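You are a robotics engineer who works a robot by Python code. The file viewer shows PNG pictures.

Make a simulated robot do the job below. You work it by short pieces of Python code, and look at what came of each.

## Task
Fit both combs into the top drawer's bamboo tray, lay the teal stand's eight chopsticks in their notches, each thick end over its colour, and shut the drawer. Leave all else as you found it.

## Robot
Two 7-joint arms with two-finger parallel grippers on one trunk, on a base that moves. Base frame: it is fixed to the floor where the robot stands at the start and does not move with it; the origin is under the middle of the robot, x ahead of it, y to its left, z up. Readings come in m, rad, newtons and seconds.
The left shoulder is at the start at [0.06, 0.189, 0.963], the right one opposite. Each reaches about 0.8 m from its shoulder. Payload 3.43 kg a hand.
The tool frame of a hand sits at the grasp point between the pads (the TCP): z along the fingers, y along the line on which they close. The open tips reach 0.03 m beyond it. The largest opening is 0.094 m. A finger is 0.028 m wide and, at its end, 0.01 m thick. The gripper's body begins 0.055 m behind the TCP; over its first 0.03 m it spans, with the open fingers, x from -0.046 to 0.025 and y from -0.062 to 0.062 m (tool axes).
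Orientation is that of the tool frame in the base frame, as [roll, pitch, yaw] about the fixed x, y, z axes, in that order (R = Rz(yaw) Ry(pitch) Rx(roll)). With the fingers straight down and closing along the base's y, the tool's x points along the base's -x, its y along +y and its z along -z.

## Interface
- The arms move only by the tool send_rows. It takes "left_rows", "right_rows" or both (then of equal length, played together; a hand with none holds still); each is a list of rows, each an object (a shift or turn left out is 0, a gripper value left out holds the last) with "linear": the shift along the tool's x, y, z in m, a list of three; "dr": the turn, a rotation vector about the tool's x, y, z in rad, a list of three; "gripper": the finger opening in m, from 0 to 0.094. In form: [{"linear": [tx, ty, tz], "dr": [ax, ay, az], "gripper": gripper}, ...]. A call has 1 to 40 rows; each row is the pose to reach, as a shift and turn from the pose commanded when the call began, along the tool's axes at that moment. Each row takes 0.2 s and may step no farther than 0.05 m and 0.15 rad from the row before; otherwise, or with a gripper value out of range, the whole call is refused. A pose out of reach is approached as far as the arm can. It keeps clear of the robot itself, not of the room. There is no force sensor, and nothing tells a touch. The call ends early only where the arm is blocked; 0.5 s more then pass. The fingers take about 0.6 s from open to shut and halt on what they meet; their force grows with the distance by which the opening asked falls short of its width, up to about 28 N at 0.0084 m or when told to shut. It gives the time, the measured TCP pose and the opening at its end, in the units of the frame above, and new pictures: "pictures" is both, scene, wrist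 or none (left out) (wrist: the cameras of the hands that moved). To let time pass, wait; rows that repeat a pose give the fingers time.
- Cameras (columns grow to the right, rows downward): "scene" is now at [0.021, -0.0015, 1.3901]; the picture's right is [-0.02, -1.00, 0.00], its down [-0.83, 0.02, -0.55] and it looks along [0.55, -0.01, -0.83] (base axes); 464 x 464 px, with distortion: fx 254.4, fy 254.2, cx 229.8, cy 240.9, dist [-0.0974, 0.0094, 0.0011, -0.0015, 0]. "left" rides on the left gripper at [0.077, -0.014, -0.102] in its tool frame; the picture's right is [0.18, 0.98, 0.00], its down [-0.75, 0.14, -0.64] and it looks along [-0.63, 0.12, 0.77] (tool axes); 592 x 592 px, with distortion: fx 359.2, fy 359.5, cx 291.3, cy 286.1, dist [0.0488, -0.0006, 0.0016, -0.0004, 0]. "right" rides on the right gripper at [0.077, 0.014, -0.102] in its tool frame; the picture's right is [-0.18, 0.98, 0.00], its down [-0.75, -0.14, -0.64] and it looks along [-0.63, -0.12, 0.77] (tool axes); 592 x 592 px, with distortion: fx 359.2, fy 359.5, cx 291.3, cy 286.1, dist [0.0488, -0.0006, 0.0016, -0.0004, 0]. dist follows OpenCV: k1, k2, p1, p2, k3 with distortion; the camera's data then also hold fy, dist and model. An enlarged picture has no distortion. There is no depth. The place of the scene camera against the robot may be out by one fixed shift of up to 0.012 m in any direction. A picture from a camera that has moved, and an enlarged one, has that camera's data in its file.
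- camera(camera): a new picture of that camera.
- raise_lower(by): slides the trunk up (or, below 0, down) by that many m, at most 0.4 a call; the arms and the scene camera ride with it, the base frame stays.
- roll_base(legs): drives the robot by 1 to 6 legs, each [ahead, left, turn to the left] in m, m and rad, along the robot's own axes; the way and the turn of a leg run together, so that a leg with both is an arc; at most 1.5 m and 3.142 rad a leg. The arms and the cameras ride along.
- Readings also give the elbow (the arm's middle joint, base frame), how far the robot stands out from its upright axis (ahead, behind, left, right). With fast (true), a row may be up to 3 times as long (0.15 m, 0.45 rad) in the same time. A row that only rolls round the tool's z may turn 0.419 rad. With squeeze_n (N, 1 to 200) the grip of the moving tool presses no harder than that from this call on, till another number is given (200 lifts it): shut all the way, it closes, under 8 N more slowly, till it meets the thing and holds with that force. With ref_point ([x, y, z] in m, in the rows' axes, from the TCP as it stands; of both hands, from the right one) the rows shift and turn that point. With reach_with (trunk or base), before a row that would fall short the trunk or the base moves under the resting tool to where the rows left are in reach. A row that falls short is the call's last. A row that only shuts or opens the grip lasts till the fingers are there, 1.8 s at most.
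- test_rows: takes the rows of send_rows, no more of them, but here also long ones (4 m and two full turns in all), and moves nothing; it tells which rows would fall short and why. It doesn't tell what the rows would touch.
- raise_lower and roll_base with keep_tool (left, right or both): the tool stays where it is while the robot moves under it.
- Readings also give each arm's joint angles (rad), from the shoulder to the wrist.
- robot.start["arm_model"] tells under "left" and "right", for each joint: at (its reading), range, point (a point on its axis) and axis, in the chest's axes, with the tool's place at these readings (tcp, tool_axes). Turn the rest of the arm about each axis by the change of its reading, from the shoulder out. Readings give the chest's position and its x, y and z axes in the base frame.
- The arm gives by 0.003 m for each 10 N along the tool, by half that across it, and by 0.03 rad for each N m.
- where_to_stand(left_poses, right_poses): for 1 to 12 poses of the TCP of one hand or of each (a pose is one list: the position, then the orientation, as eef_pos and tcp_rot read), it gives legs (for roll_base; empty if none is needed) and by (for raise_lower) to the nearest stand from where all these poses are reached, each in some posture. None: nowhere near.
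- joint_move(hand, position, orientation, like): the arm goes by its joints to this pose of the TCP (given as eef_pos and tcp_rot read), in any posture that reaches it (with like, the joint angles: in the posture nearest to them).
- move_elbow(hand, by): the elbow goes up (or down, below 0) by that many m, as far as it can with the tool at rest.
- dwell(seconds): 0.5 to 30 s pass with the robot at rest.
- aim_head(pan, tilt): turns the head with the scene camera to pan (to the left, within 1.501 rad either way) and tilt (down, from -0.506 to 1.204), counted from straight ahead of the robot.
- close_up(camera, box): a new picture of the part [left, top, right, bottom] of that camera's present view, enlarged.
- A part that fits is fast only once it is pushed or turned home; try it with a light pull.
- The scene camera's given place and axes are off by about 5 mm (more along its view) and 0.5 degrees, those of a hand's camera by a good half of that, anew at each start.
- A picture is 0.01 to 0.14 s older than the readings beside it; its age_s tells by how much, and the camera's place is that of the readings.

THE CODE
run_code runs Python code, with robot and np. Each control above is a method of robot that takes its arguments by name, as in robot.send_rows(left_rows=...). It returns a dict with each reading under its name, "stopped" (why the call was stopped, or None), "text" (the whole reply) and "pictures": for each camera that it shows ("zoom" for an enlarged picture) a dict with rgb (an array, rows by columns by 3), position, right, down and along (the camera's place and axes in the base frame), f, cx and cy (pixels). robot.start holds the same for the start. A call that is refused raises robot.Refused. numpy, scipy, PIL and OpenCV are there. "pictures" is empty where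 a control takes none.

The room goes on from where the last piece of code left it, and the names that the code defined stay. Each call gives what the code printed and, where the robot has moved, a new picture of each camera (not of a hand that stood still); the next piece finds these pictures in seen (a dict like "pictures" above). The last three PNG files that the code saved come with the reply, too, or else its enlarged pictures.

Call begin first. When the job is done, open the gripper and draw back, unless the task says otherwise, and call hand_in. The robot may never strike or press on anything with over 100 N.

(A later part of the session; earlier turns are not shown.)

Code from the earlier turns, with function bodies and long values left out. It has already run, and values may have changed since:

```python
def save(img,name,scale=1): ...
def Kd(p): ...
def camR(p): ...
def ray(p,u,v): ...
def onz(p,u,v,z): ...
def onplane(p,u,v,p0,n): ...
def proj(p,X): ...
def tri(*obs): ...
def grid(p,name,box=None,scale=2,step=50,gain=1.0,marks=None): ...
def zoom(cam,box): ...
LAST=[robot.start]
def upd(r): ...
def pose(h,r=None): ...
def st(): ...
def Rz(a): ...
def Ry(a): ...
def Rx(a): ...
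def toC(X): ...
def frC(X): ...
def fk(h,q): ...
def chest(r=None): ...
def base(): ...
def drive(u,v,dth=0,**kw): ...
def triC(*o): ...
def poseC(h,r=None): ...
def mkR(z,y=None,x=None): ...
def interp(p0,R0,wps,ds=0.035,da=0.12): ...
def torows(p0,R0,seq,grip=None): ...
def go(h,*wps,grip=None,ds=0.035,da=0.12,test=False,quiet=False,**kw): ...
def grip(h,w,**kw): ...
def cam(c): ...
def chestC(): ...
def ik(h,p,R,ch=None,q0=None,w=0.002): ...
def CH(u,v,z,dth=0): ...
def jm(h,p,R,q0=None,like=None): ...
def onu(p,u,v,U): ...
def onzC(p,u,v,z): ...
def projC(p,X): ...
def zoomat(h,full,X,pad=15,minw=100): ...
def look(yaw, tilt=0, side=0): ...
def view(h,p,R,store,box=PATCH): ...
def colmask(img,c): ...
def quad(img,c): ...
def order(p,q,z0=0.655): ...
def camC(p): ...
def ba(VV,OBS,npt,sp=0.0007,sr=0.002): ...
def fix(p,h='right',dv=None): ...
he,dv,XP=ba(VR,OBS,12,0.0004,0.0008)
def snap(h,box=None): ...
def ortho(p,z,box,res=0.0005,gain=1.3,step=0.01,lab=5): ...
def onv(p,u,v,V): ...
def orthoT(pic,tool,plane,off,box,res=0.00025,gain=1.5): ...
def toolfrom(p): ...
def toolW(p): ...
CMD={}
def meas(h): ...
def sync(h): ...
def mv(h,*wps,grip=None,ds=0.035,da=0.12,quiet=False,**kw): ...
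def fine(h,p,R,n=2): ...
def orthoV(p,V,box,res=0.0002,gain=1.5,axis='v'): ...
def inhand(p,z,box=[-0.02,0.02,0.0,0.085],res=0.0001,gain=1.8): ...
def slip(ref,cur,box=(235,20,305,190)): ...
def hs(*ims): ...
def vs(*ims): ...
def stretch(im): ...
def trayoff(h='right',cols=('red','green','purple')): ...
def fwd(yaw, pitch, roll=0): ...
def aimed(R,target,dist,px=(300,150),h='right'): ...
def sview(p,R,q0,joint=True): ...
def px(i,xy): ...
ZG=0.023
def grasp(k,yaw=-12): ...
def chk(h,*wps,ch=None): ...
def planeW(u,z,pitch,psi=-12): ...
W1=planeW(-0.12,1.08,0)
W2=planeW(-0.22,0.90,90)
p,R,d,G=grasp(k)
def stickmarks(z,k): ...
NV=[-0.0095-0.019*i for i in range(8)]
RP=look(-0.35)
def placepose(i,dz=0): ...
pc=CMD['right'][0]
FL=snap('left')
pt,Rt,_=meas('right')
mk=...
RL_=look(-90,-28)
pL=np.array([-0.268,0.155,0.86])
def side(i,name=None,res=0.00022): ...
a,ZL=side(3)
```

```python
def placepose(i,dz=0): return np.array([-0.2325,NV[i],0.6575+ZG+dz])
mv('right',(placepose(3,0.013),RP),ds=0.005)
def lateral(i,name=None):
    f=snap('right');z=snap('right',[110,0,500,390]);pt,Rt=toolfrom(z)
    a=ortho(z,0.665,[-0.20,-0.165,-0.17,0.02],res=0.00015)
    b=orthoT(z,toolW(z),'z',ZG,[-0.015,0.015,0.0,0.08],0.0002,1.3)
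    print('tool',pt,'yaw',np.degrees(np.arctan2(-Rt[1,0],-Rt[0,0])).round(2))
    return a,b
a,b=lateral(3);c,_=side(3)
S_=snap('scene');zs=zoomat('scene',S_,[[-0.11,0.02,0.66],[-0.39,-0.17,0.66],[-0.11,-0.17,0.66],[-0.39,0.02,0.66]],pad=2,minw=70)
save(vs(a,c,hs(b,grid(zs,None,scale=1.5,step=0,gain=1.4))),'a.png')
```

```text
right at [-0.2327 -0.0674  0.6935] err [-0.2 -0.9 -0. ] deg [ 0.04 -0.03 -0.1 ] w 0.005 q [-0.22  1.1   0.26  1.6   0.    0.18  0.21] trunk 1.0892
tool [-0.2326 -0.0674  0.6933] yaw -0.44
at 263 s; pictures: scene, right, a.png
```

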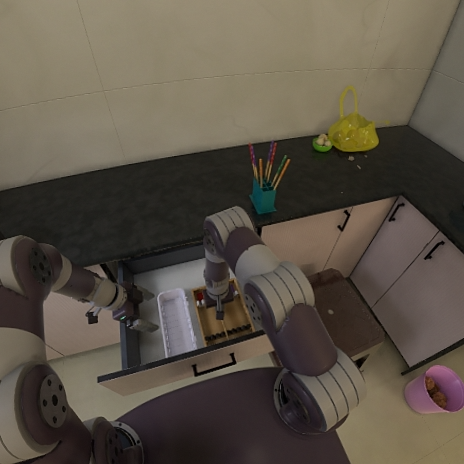

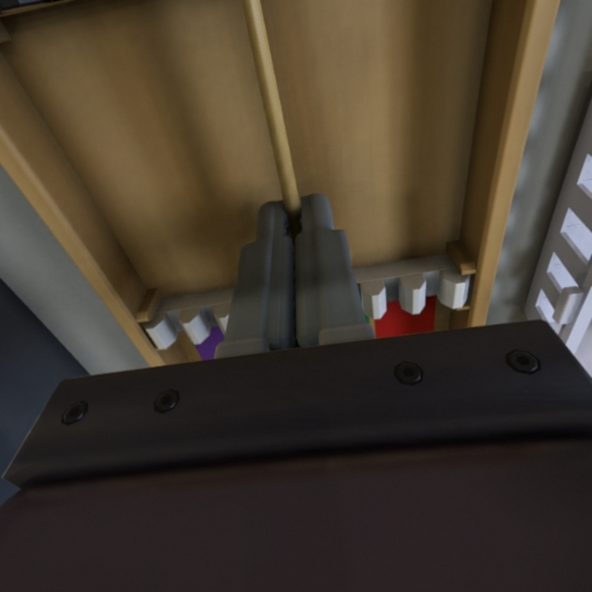

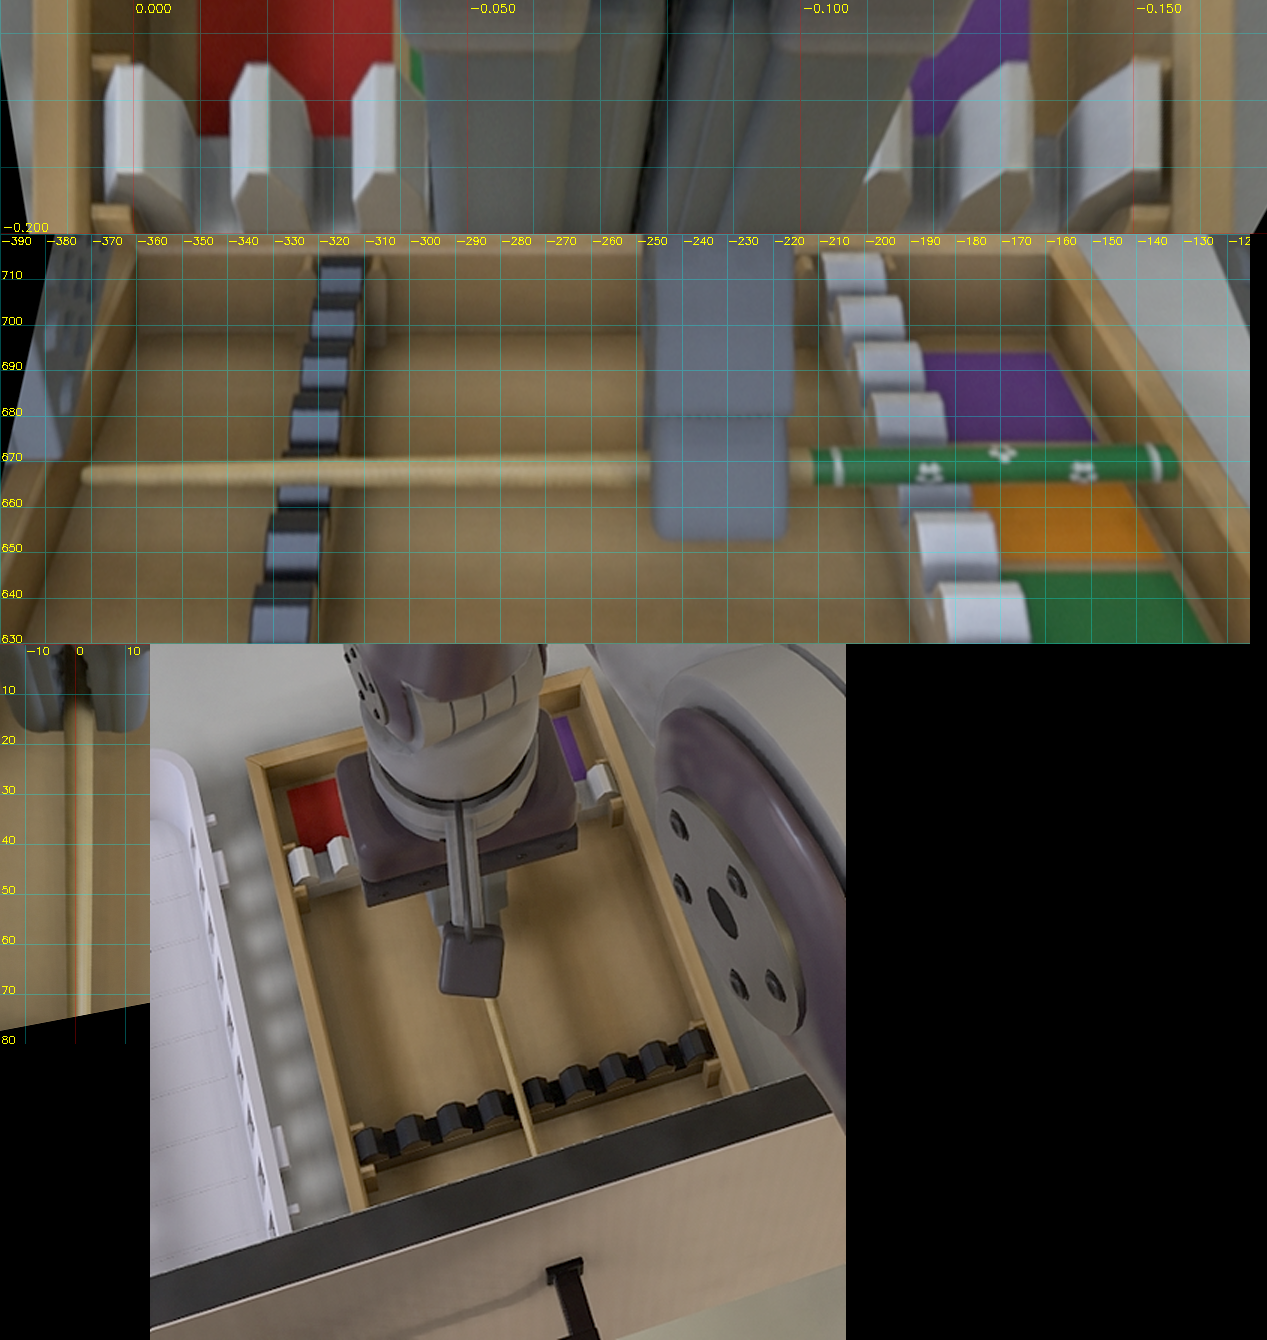

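```python
pp=placepose(3)+[0,0.001,0]
mv('right',(pp+[0,0,0.012],RP),(pp+[0,0,0.0015],RP),ds=0.003)
c1,_=side(3)
grip('right',0.009)
c2,_=side(3)
mv('right',(pp+[0,0,0.025],RP),ds=0.006,quiet=True)
mv('right',([-0.26,-0.075,0.80],look(0,5)),grip=0.022)
c3,_=side(3)
save(vs(c1,c2,c3),'a.png')
```

```text
right at [-0.2344 -0.0671  0.6814] err [-1.9 -1.6 -0.6] deg [ 0.12  0.06 -0.05] w 0.005 q [-0.22  1.13  0.26  1.58  0.01  0.17  0.21] trunk 1.0892
width 0.0085
right at [-0.2628 -0.0758  0.8004] err [-2.8 -0.8  0.4] deg [ 0.07 -0.39  0.15] w 0.0217 q [-0.2   0.78  0.25  1.84  0.05  0.36  0.14] trunk 1.0888
at 268 s; pictures: scene, right, a.png
```

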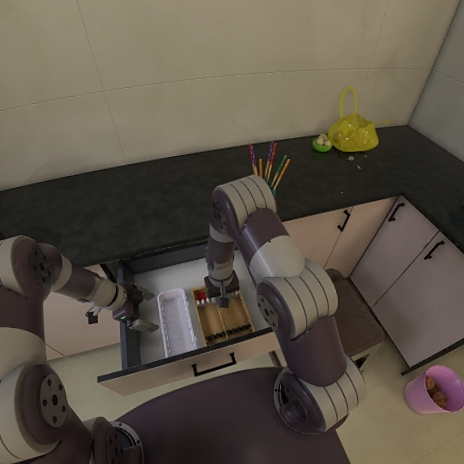

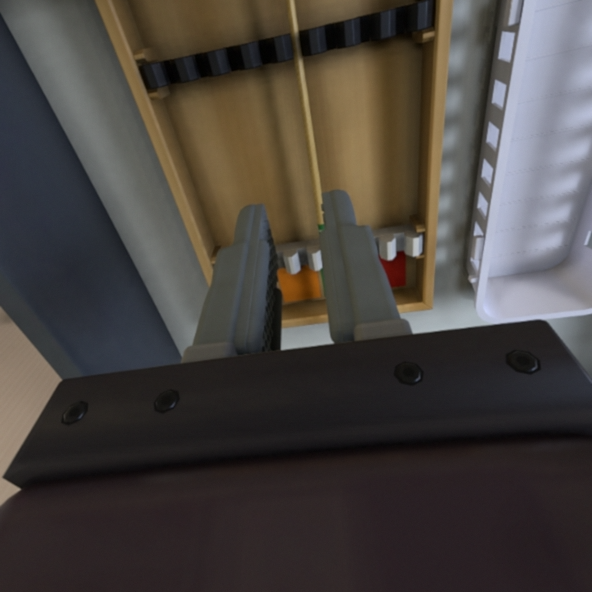

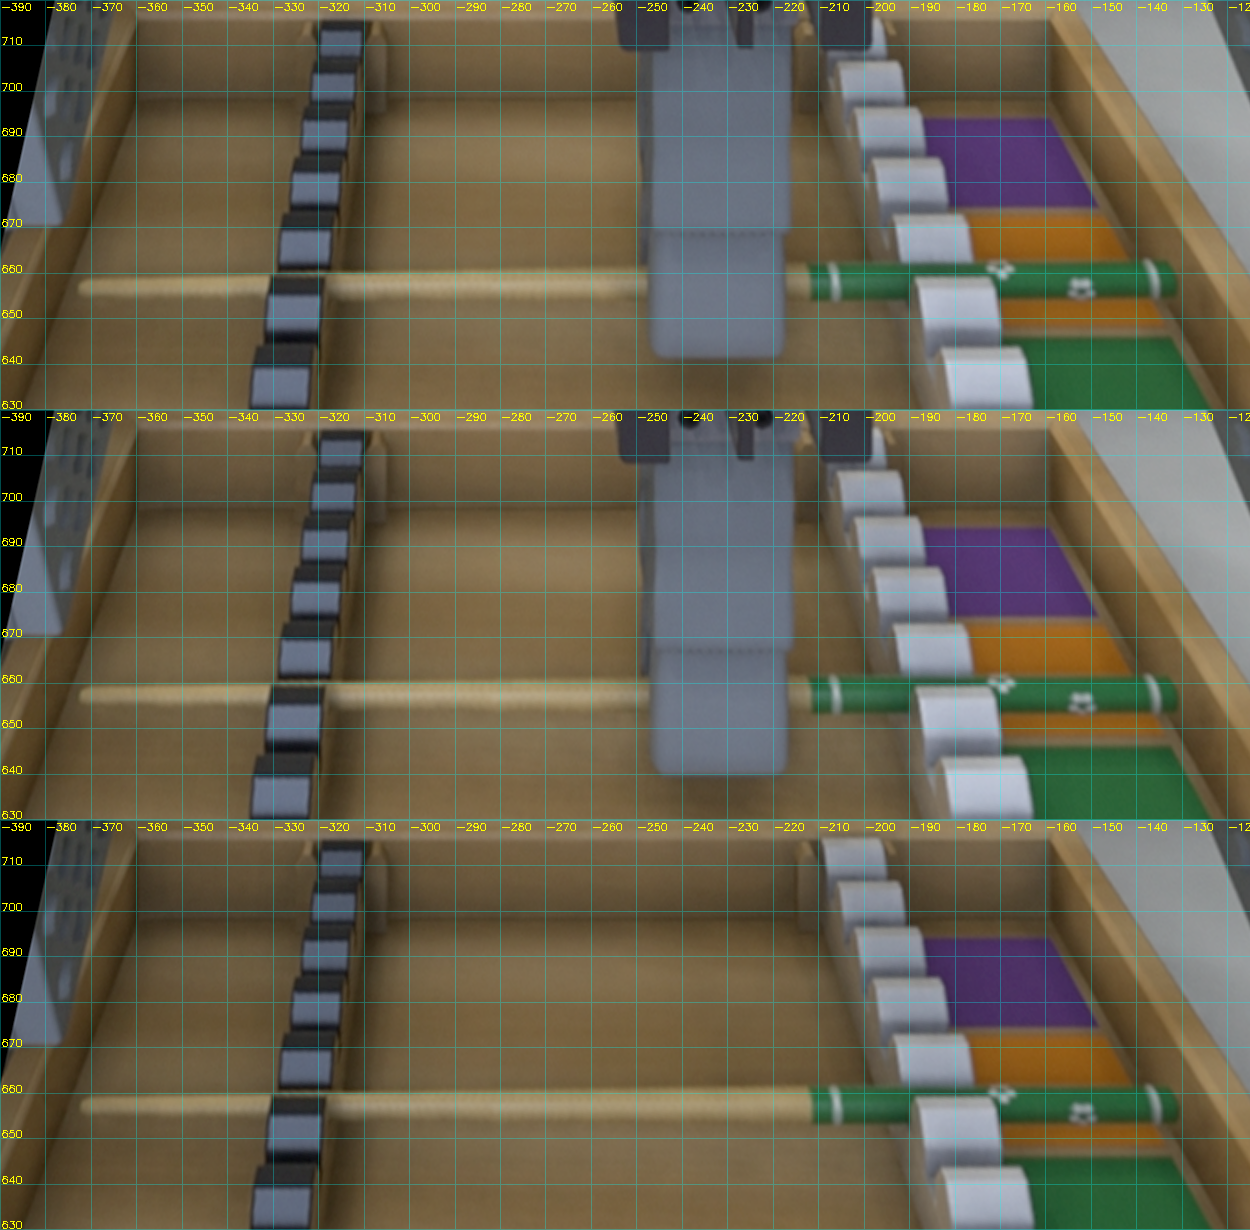

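```python
def topre(k,yaw=-12):
    p,R,d,G=grasp(k,yaw);pre=p-0.05*R[:,2]
    W1=planeW(-0.12,1.06,0);W2=planeW(-0.22,0.90,90)
    far=p-0.10*R[:,2]
    wps=[W2,W1,(far,R),(pre,R)] if CMD['right'][1][2,2]<-0.7 else [(far,R),(pre,R)]
    mx,me=chk('right',*wps)
    assert mx<0.5 and me<0.002
    mv('right',*wps,grip=0.022,ds=0.035,da=0.12,quiet=True)
    fine('right',pre,R)
    z=snap('right',[150,0,450,350])
    return grid(z,None,scale=1.4,gain=1.2,marks=stickmarks(z,k)),z
k='OR';a,zp=topre(k);save(a,'a.png')
```

```text
max step 0.14 err 0.0 margin 0.39 [ 0.4   0.84  0.52  1.45 -0.17 -1.37  0.26]
fine err [1.6 0.3 0.5] [ 0.21  0.1  -0.14]
at 275 s; pictures: scene, right, a.png
```

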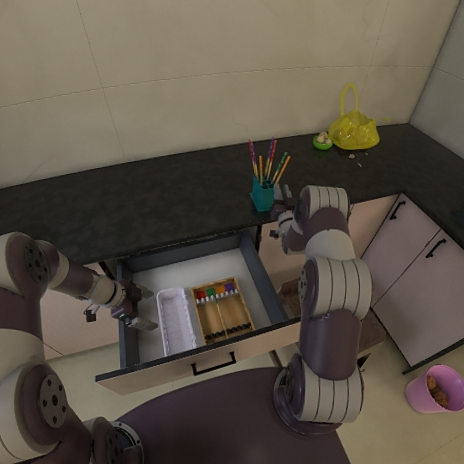

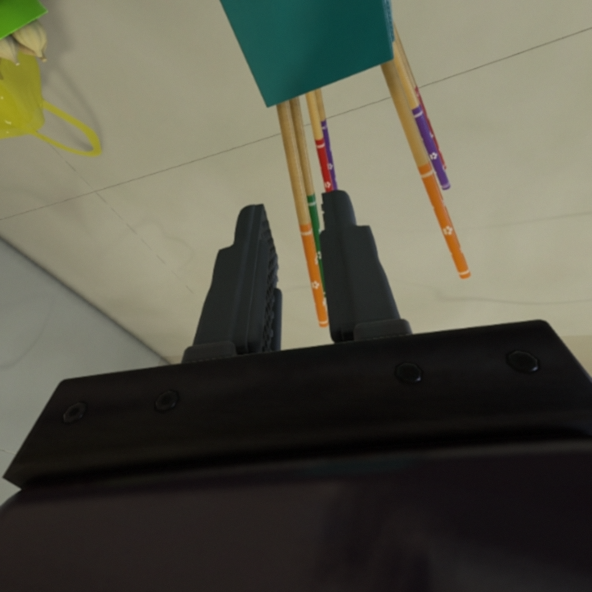

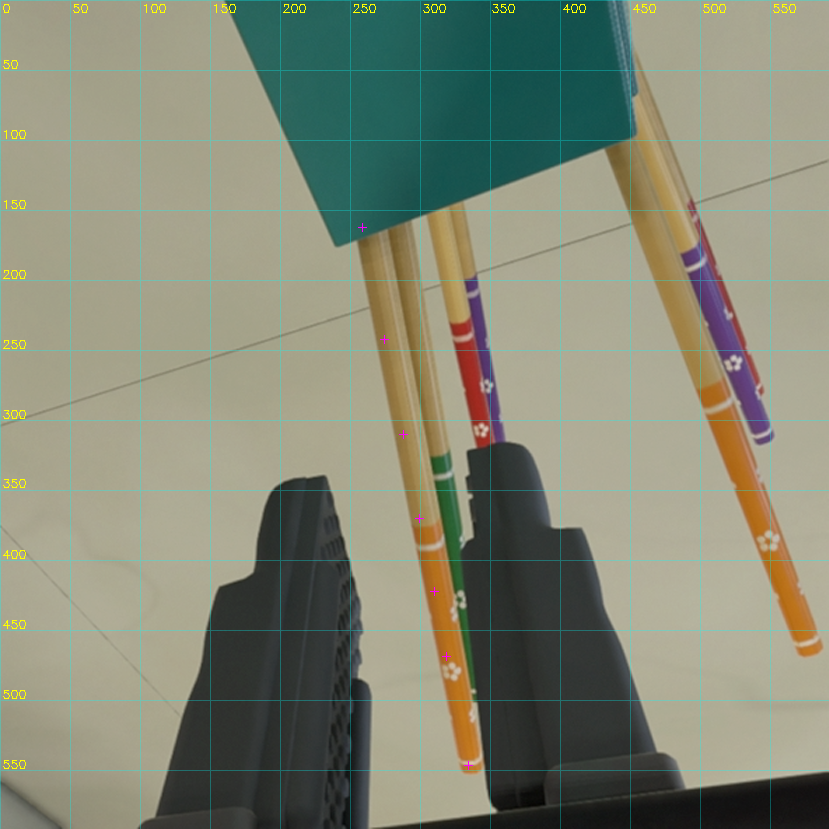

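```python
def take(k,dy=0.0,yaw=-12,out=0.13):
    p,R,d,G=grasp(k,yaw);p=p+R[:,1]*dy
    mv('right',(p,R),ds=0.012)
    z0=snap('right',[150,0,450,350])
    r=grip('right',0,squeeze_n=20)
    assert 0.004<r['right_gripper_width']<0.0075
    inw=-np.array([np.sign(d[0]),np.sign(d[1]),0])*0.001
    mv('right',(p+0.03*d+inw,R),ds=0.008,quiet=True)
    mv('right',(p+out*d+inw,R),ds=0.018)
    assert LAST[0]['right_gripper_width']>0.004
    return grid(z0,None,scale=0.7,step=0,gain=1.2,marks=stickmarks(z0,k))
def carry(i,back=None):
    pc,R=CMD['right']
    W1=planeW(-0.12,1.08,0);W2=planeW(-0.22,0.90,90)
    wps=[(pc+(back if back is not None else [-0.05,0.01,0]),R),W1,W2,(placepose(i,0.07),RP),(placepose(i,0.035),RP)]
    mx,me=chk('right',*wps);assert mx<0.6 and me<0.003
    mv('right',*wps,ds=0.03,da=0.1,quiet=True)
    mv('right',(placepose(i,0.02),RP),ds=0.008,quiet=True)
    fine('right',placepose(i,0.02),RP);print('w',LAST[0]['right_gripper_width'])
    a,b=lateral(i);c,_=side(i)
    return a,b,c
a0=take('OR',dy=0.0008)
a,b,c=carry(4)
save(vs(a,c,hs(b,a0)),'a.png')
```

```text
right at [ 0.0073 -0.3656  0.9889] err [2.5 0.6 2.3] deg [ 0.2   0.   -0.04] w 0.0217 q [ 0.38  0.93  0.37  1.34 -0.15 -1.2   0.28] trunk 1.0777
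width 0.0049
right at [-0.0151 -0.3864  1.1147] err [1.9 0.7 2. ] deg [ 0.1   0.1  -0.15] w 0.0053 q [ 0.44  0.61  0.33  1.51 -0.24 -1.02  0.36] trunk 1.0776
max step 0.14 err 0.0002 margin 0.35 [-0.17  0.98  0.31  1.64 -0.    0.21  0.18]
fine err [-1.  -0.3 -0.6] [-0.14 -0.06  0.07]
w 0.0054
tool [-0.2337 -0.0859  0.7   ] yaw -0.3
at 290 s; pictures: scene, right, a.png
```

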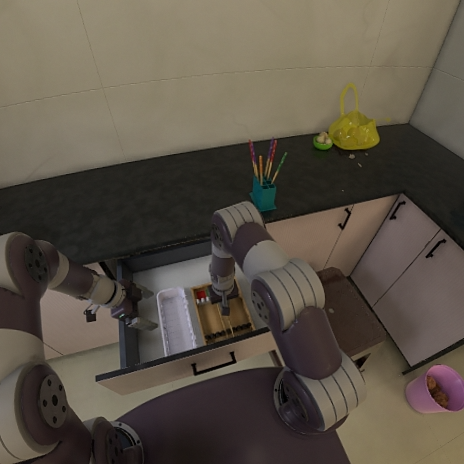

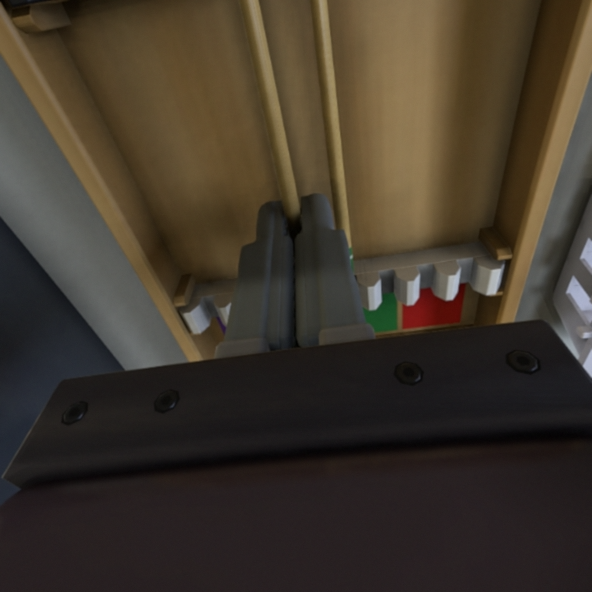

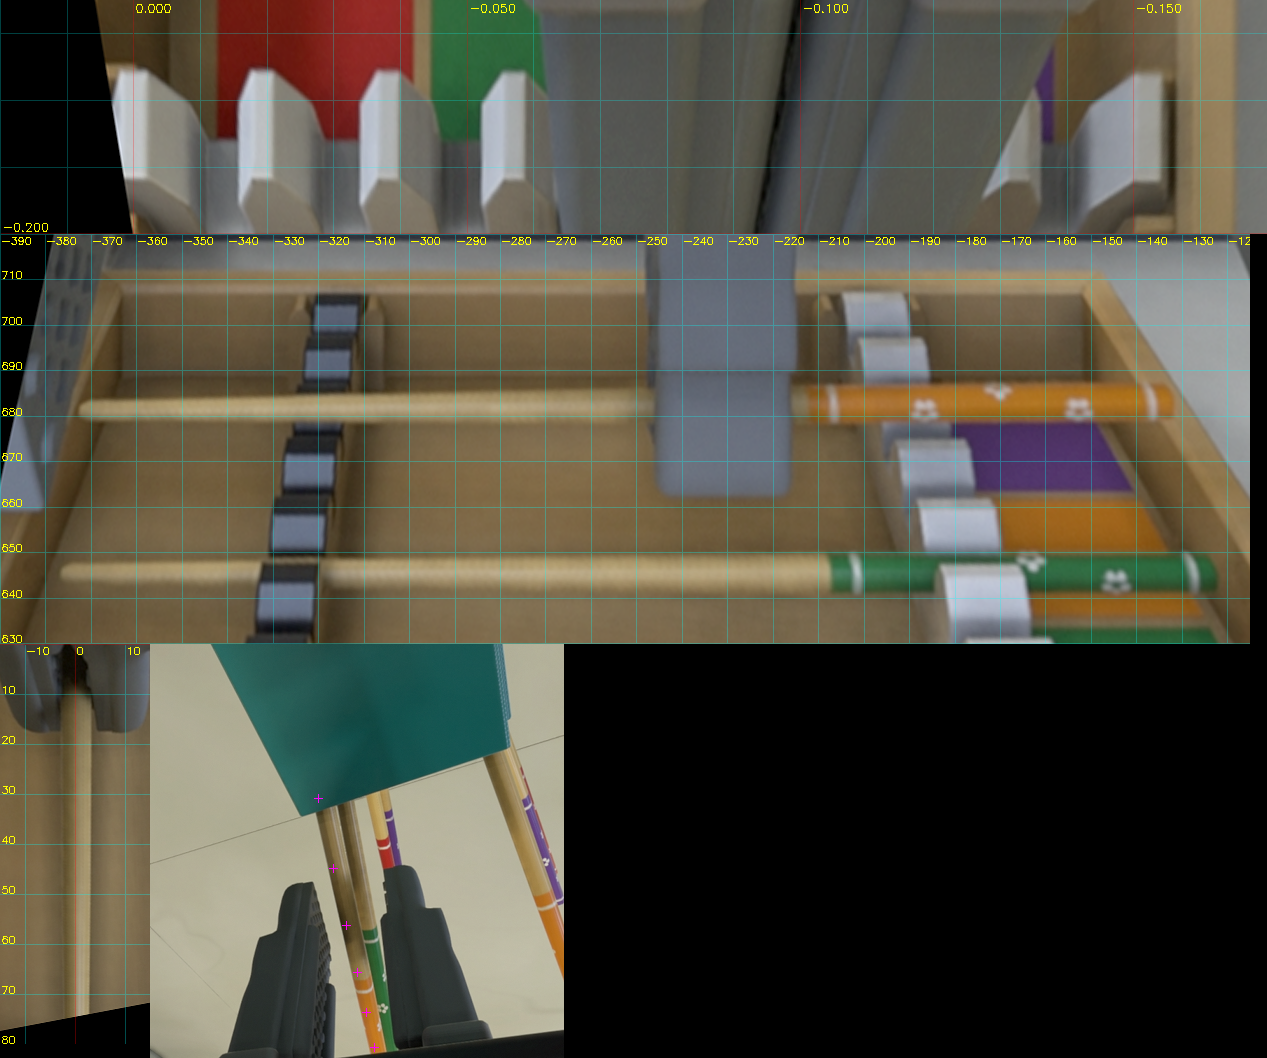

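```python
def lay(i,dz,du=0,dv=0,pitch=0):
    p0_,R0_=CMD['right'];p1=p0_+[du,dv,0];R1_=Ry(np.radians(pitch))@R0_
    mv('right',(p1-[0,0,0.003],R1_),(p1-[0,0,dz],R1_),ds=0.003)
    c1,_=side(i,res=0.0003)
    grip('right',0.009)
    mv('right',(p1+[0,0,0.005],R1_),ds=0.005,quiet=True)
    mv('right',([-0.255,-0.085,0.82],look(0,5)),grip=0.022,quiet=True)
    c3,_=side(i,res=0.0003);f=snap('right')
    return vs(c1,c3),ortho(f,0.657,[-0.39,-0.11,-0.18,0.03],res=0.00045,step=1)
c,t_=lay(4,0.024,du=0.0005)
k='OL';a,zp=topre(k);save(hs(c,t_),'b.png');save(a,'a.png')
```

```text
right at [-0.2316 -0.0857  0.6766] err [ 0.4 -0.2  0.1] deg [0.36 0.15 0.02] w 0.0053 q [-0.16  1.04  0.4   1.51  0.04  0.19  0.13] trunk 1.078
width 0.0087
max step 0.15 err 0.0 margin 0.35 [ 0.29  0.87  0.52  1.38 -0.11 -1.39 -0.09]
fine err [0.6 0.5 0.3] [-0.12  0.15  0.21]
at 303 s; pictures: scene, right, b.png, a.png
```

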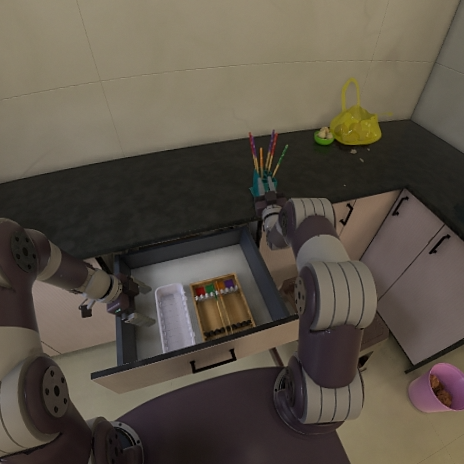

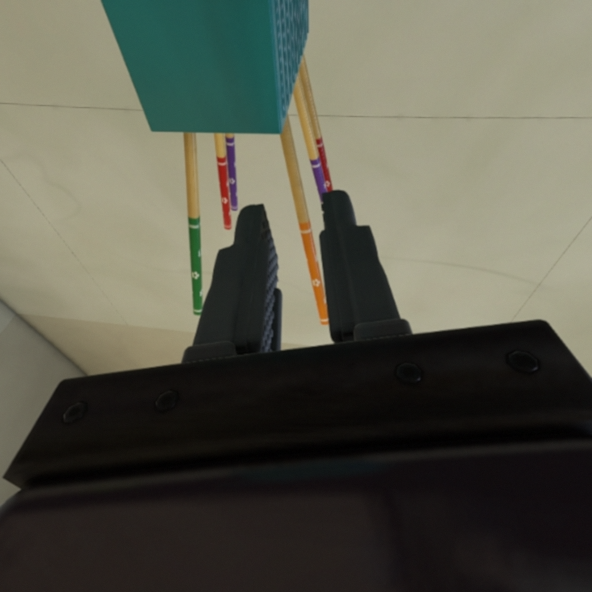

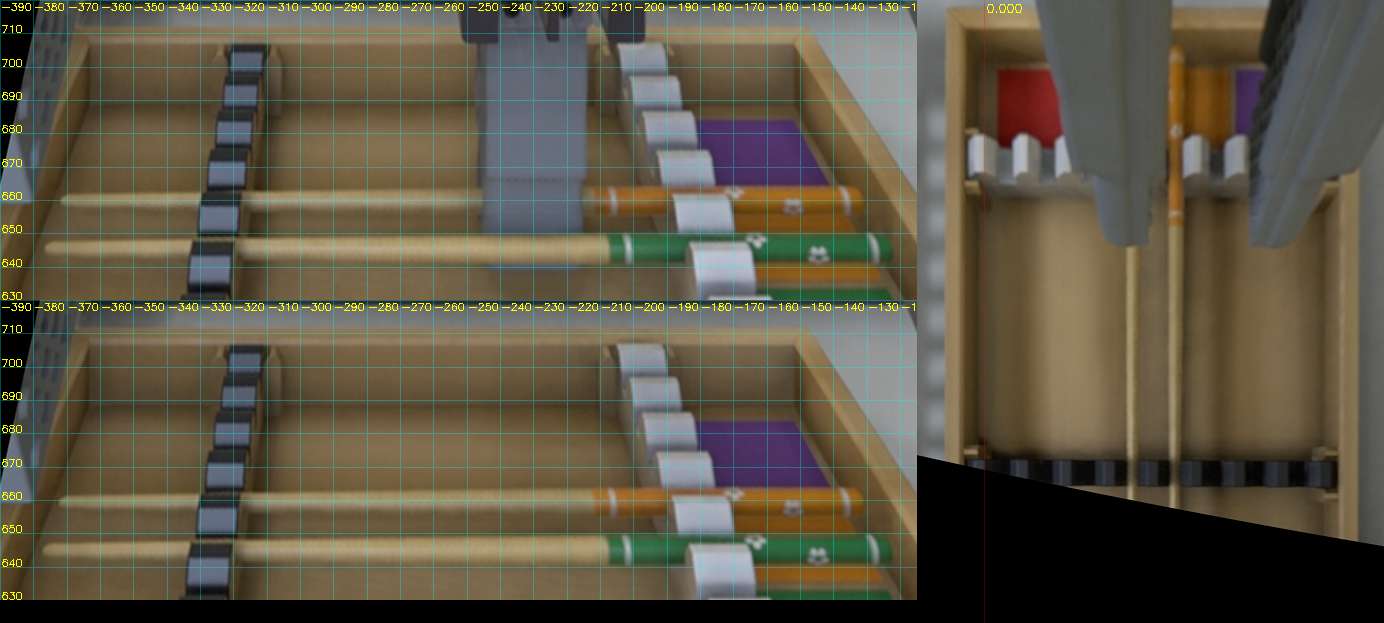

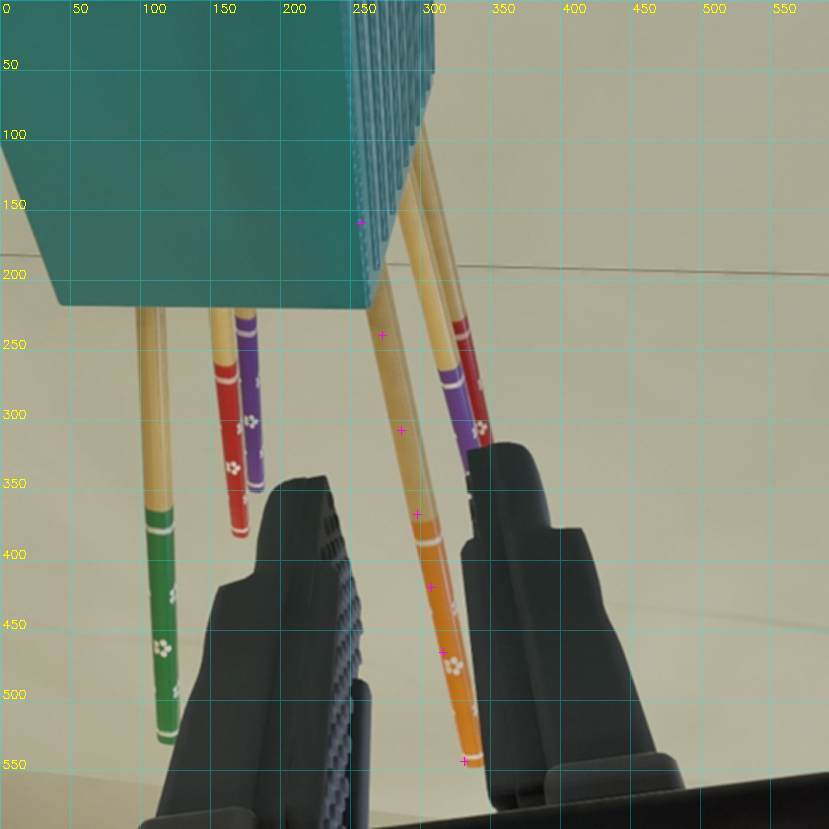

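```python
print(chestC()[0],poseC('left')[0])
a0=take('OL',dy=0.001)
a,b,c=carry(5)
save(vs(a,c,hs(b,a0)),'a.png')
```

```text
[-0.67    0.0409  1.0512] [-0.2649  0.1524  0.8595]
right at [ 0.0303 -0.3099  0.9848] err [-0.6  1.8  0.7] deg [-0.11  0.19  0.16] w 0.0218 q [ 0.27  0.76  0.73  1.02 -0.1  -1.13 -0.07] trunk 1.0512
width 0.0052
right at [ 0.0095 -0.2903  1.1096] err [-1.2  1.5 -1. ] deg [ 0.3  -0.08 -0.32] w 0.0057 q [ 0.24  0.39  0.72  1.24 -0.06 -0.98 -0.08] trunk 1.0512
max step 0.14 err 0.0001 margin 0.28 [-0.12  0.9   0.31  1.7  -0.    0.24  0.12]
fine err [-0.2 -0.4  0.2] [0.2  0.37 0.02]
w 0.0057
tool [-0.2325 -0.1047  0.7011] yaw -0.3
at 318 s; pictures: scene, right, a.png
```

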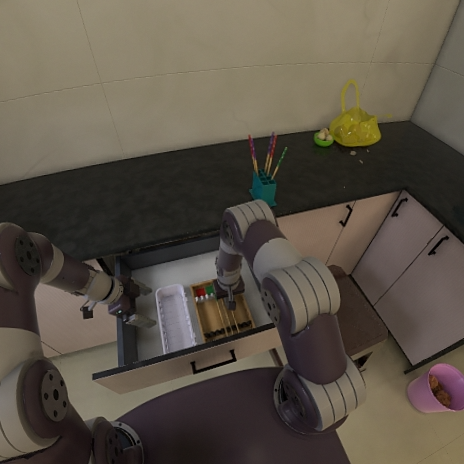

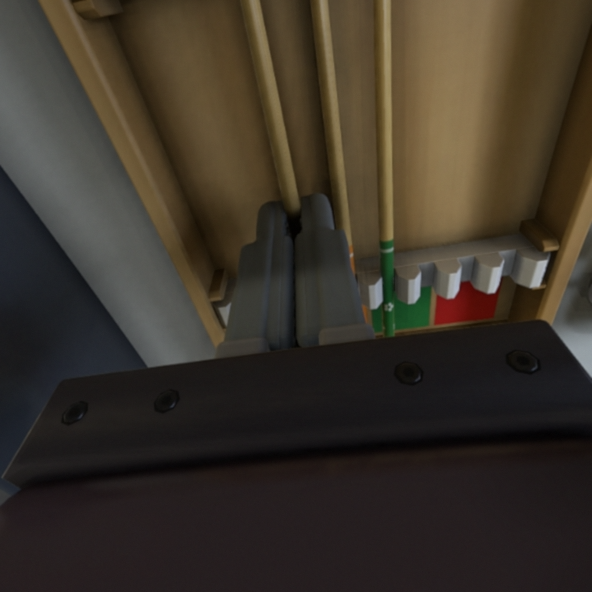

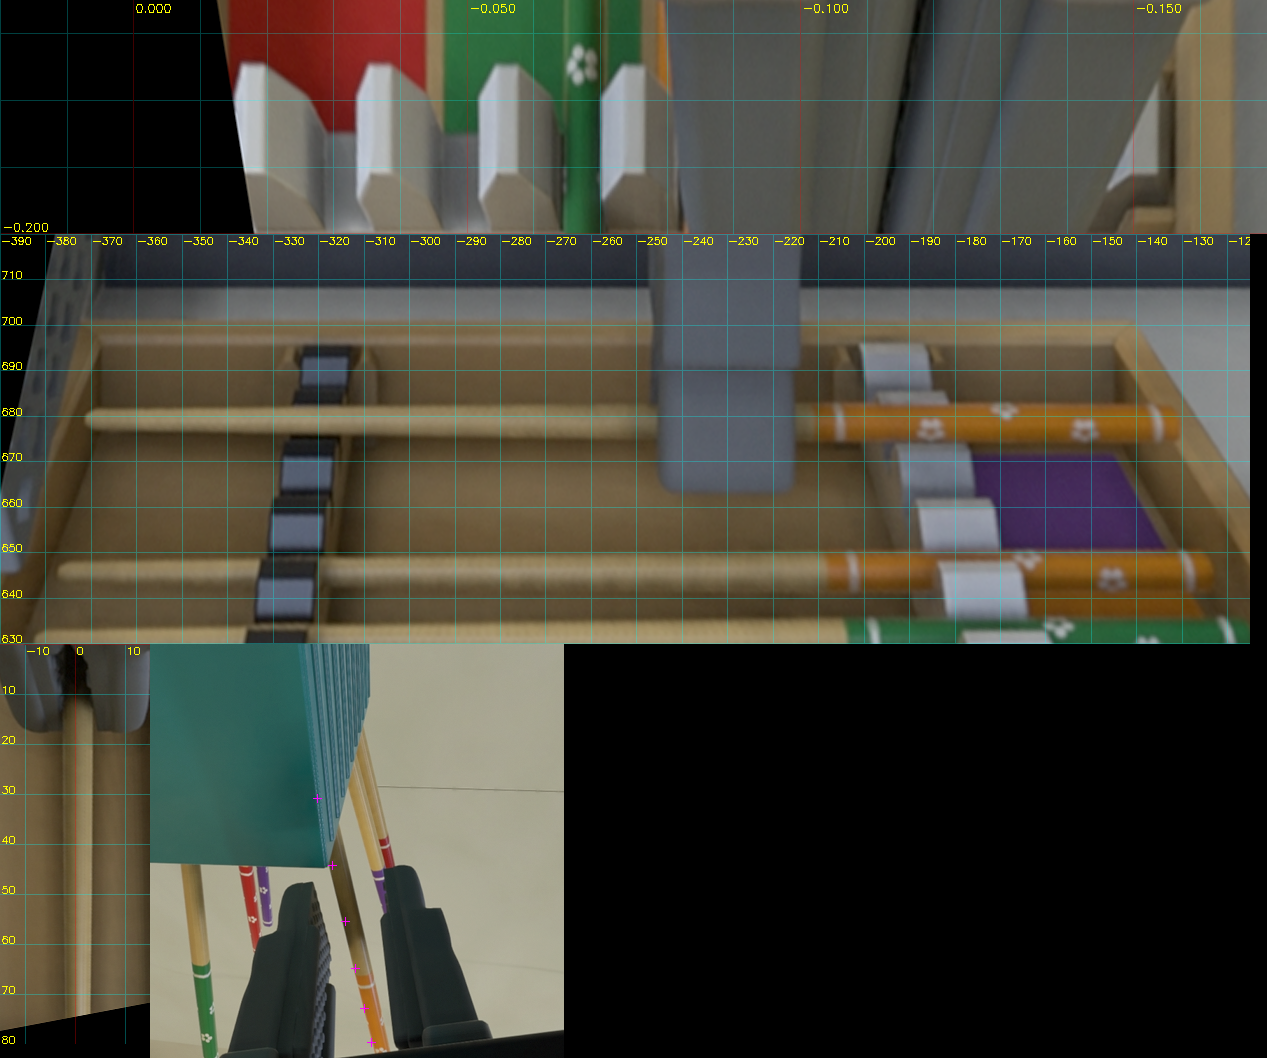

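```python
c,t_=lay(5,0.018,du=-0.0005,dv=0.0004)
k='GR';a,zp=topre(k);save(hs(c,t_),'b.png');save(a,'a.png')
```

```text
right at [-0.2326 -0.1039  0.6832] err [0.4 0.2 0.7] deg [0.21 0.36 0.04] w 0.0057 q [-0.12  0.86  0.63  1.41  0.02  0.26  0.11] trunk 1.0586
width 0.0087
max step 0.15 err 0.0001 margin 0.27 [ 0.38  0.81  0.47  1.41 -0.15 -1.26  0.27]
fine err [-1.1 -1.5  0.6] [-0.27  0.06  0.34]
at 331 s; pictures: scene, right, b.png, a.png
```

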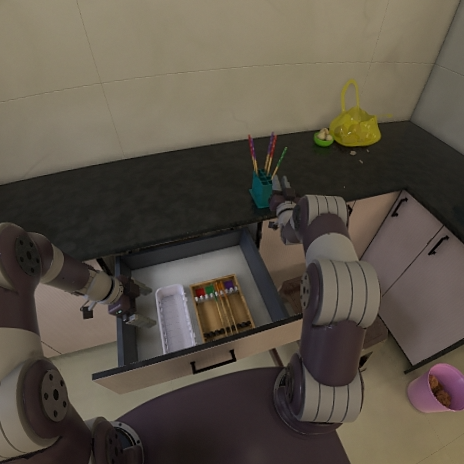

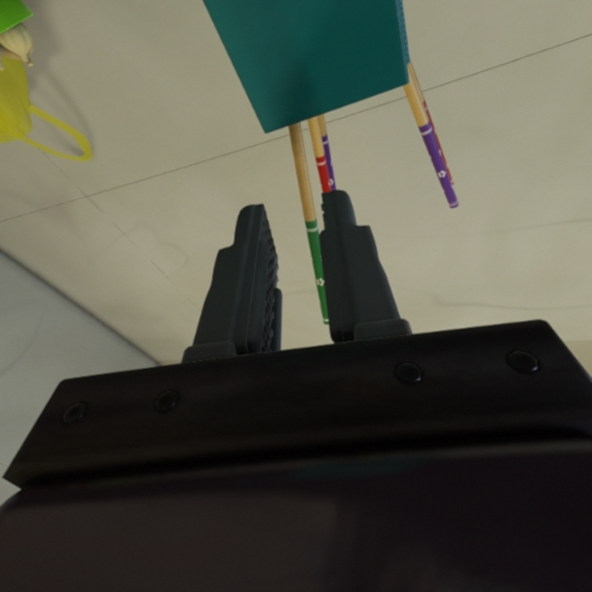

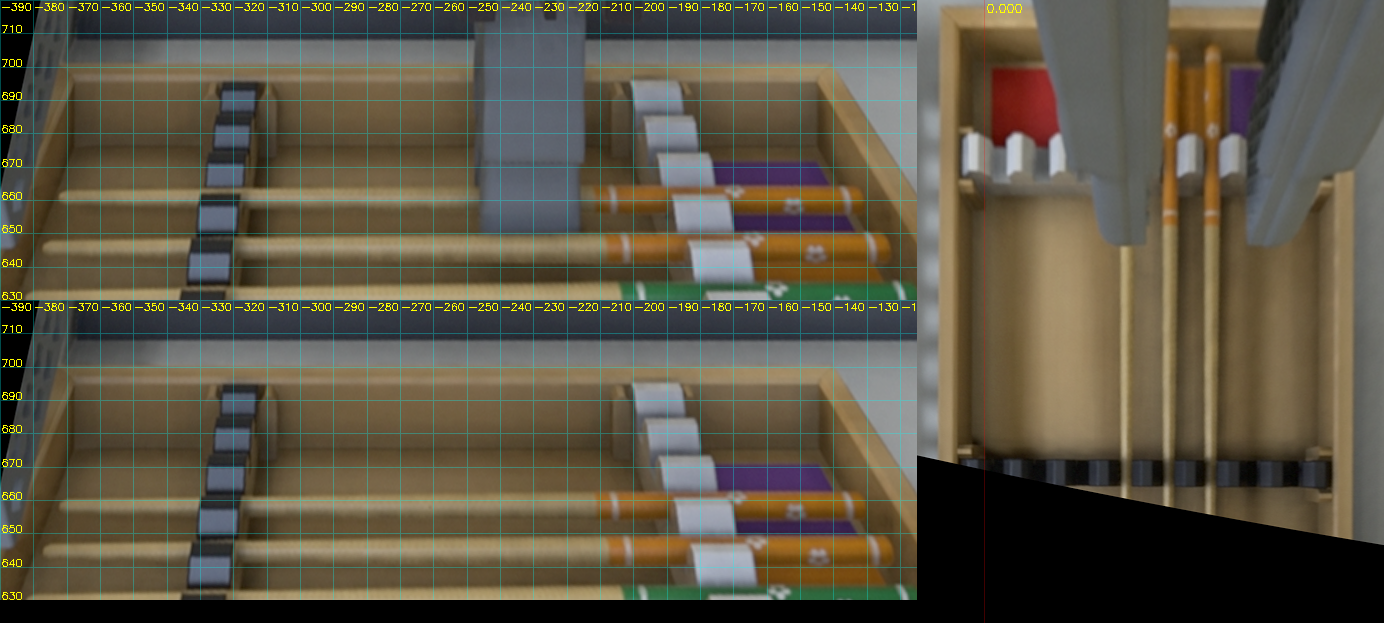

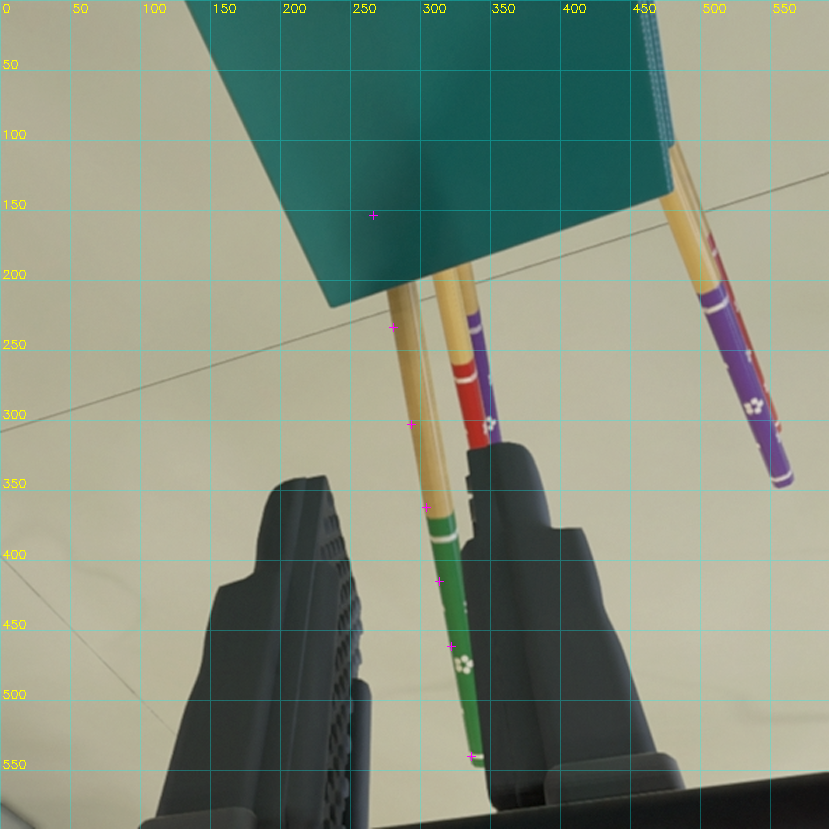

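```python
def ypix(z,pts,zt=0.073):
    tp,tR=toolW(z);out=[]
    for u,v in pts:
        X=onplane(z,u,v,tp+tR@[0,0,zt],tR[:,2]);out.append(tR.T@(X-tp))
    out=np.array(out);print(np.round(out*1000,1));return out
o=ypix(zp,[(288,205),(314.5,369),(341,547)])
dy=float(np.interp(0,o[::-1,0],o[::-1,1]))-0.0005;print(dy)
a0=take('GR',dy=dy)
a,b,c=carry(2)
save(vs(a,c,hs(b,a0)),'a.png')
```

```text
[[  27.8    4.8   73. ]
 [ -22.     4.2   73. ]
 [-103.4    2.4   73. ]]
0.003974113609588185
right at [ 0.0312 -0.3641  0.9867] err [ 0.7 -0.2 -0.3] deg [-0.24 -0.06  0.34] w 0.0217 q [ 0.36  0.82  0.63  1.   -0.15 -1.04  0.3 ] trunk 1.0596
width 0.0055
right at [ 0.0095 -0.3864  1.1151] err [ 1.1 -1.5  2.1] deg [-0.24  0.2   0.41] w 0.0055 q [ 0.42  0.51  0.6   1.18 -0.26 -0.86  0.4 ] trunk 1.0596
max step 0.14 err 0.0001 margin 0.3 [-0.26  0.94  0.3   1.65 -0.    0.26  0.27]
fine err [ 0.5 -1.4  0.3] [ 0.37  0.16 -0.09]
w 0.0055
tool [-0.232  -0.0487  0.7009] yaw -0.41
at 345 s; pictures: scene, right, a.png
```

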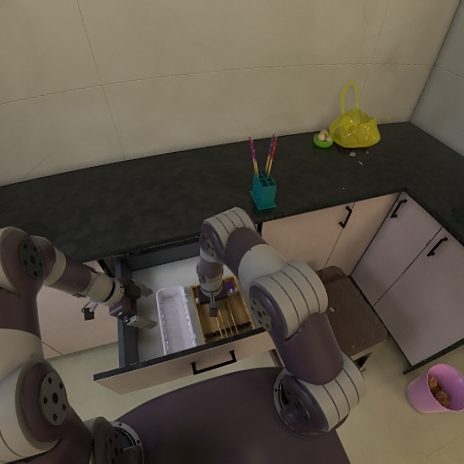

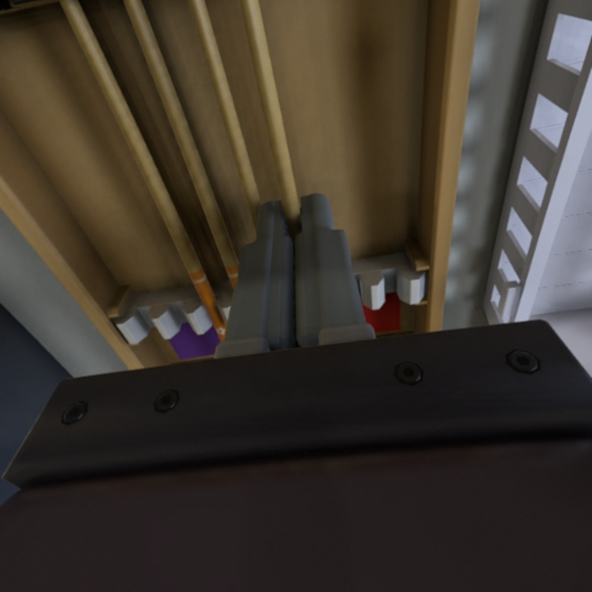

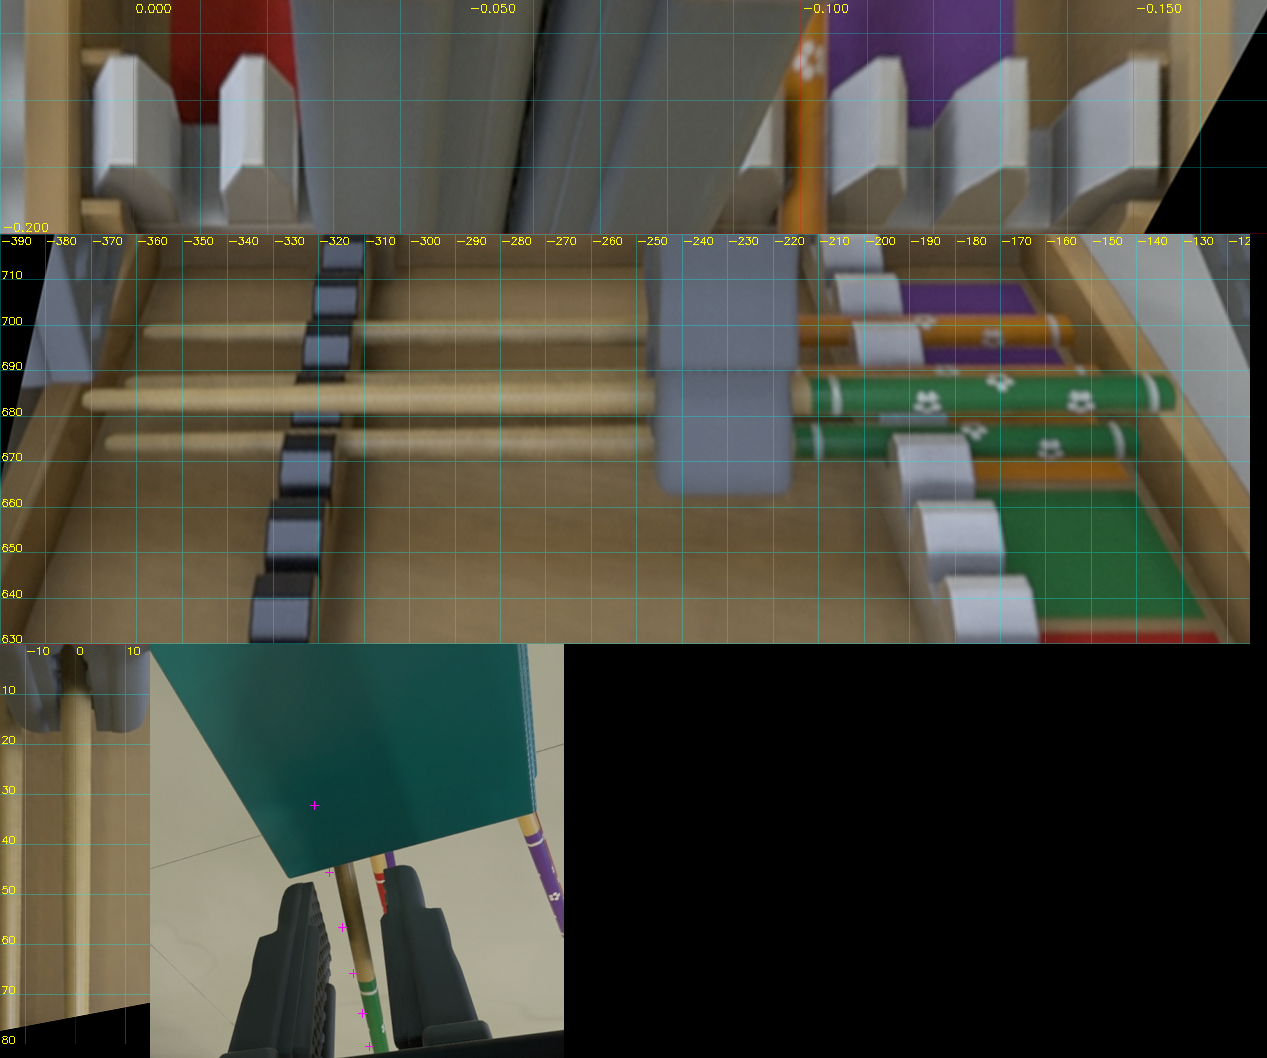

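```python
c,t_=lay(2,0.023,dv=0.0017);save(hs(c,t_),'b.png')
for ub,zc in [(-0.67,1.06),(-0.67,1.12),(-0.645,1.06),(-0.645,1.10)]:
    ch=CH(ub,0.0415,zc);print(ub,zc)
    for k,yaw in [('PL',-13),('RL',-13),('RR',-20),('PR',-20)]:
        p,R,d,G=grasp(k,yaw);o=[]
        for pp in [p,p+0.12*d]:
            q,e,m=ik('right',pp,R,ch,q0=[0.3,0.4,0.5,1.6,0,-0.8,0]);o.append('%s e%.3f'%(np.round(q,2),e))
        print(' ',k,*o)
```

```text
right at [-0.2319 -0.0463  0.6766] err [ 0.6 -0.5 -0.9] deg [ 0.3   0.17 -0.07] w 0.0055 q [-0.26  0.93  0.59  1.36  0.03  0.27  0.24] trunk 1.0663
width 0.0115
-0.67 1.06
  PL [ 0.22  0.93  0.32  1.05  0.05 -0.59 -0.24] e0.000 [ 0.18  0.84  0.18  0.99  0.24 -0.31 -0.42] e0.000
  RL [ 0.21  1.04  0.24  0.91  0.09 -0.49 -0.26] e0.000 [ 0.17  1.    0.06  0.84  0.4  -0.2  -0.57] e0.000
  RR [ 0.3   0.98  0.25  0.97  0.06 -0.41  0.07] e0.000 [ 0.33  0.98  0.07  0.79 -0.03 -0.06  0.15] e0.000
  PR [ 0.29  1.11  0.17  0.82  0.12 -0.32  0.02] e0.000 [ 0.31  1.22 -0.09  0.56 -0.11  0.09  0.23] e0.000
-0.67 1.12
  PL [ 0.22  1.07  0.33  0.97  0.05 -0.67 -0.23] e0.000 [ 0.18  0.91  0.23  0.99  0.17 -0.44 -0.35] e0.000
  RL [ 0.21  1.18  0.25  0.84  0.08 -0.56 -0.25] e0.000 [ 0.17  1.05  0.14  0.83  0.25 -0.32 -0.42] e0.000
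  RR [ 0.3   1.1   0.27  0.91  0.05 -0.5   0.08] e0.000 [ 0.33  1.03  0.13  0.83 -0.01 -0.2   0.13] e0.000
  PR [ 0.29  1.25  0.17  0.75  0.1  -0.39  0.04] e0.000 [ 0.31  1.23  0.    0.62  0.15 -0.07 -0.03] e0.000
-0.645 1.06
  PL [ 0.24  0.83  0.38  1.17  0.03 -0.67 -0.22] e0.000 [ 0.19  0.72  0.24  1.13  0.17 -0.39 -0.35] e0.000
  RL [ 0.22  0.93  0.32  1.05  0.05 -0.58 -0.23] e0.000 [ 0.18  0.84  0.17  0.99  0.24 -0.3  -0.41] e0.000
  RR [ 0.31  0.87  0.32  1.11  0.02 -0.5   0.1 ] e0.000 [ 0.34  0.84  0.15  0.97 -0.1  -0.17  0.21] e0.000
  PR [ 0.3   0.98  0.25  0.97  0.06 -0.42  0.07] e0.000 [ 0.33  0.98  0.08  0.8  -0.03 -0.07  0.15] e0.000
-0.645 1.1
  PL [ 0.24  0.92  0.4   1.12  0.03 -0.73 -0.22] e0.000 [ 0.19  0.77  0.28  1.13  0.14 -0.48 -0.31] e0.000
  RL [ 0.22  1.01  0.33  1.01  0.05 -0.64 -0.23] e0.000 [ 0.18  0.89  0.21  0.99  0.19 -0.38 -0.36] e0.000
  RR [ 0.31  0.95  0.34  1.07  0.02 -0.56  0.11] e0.000 [ 0.34  0.87  0.19  0.99 -0.07 -0.26  0.18] e0.000
  PR [ 0.3   1.06  0.27  0.93  0.05 -0.48  0.08] e0.000 [ 0.33  1.01  0.12  0.82 -0.02 -0.17  0.13] e0.000
at 351 s; pictures: scene, right, b.png
```

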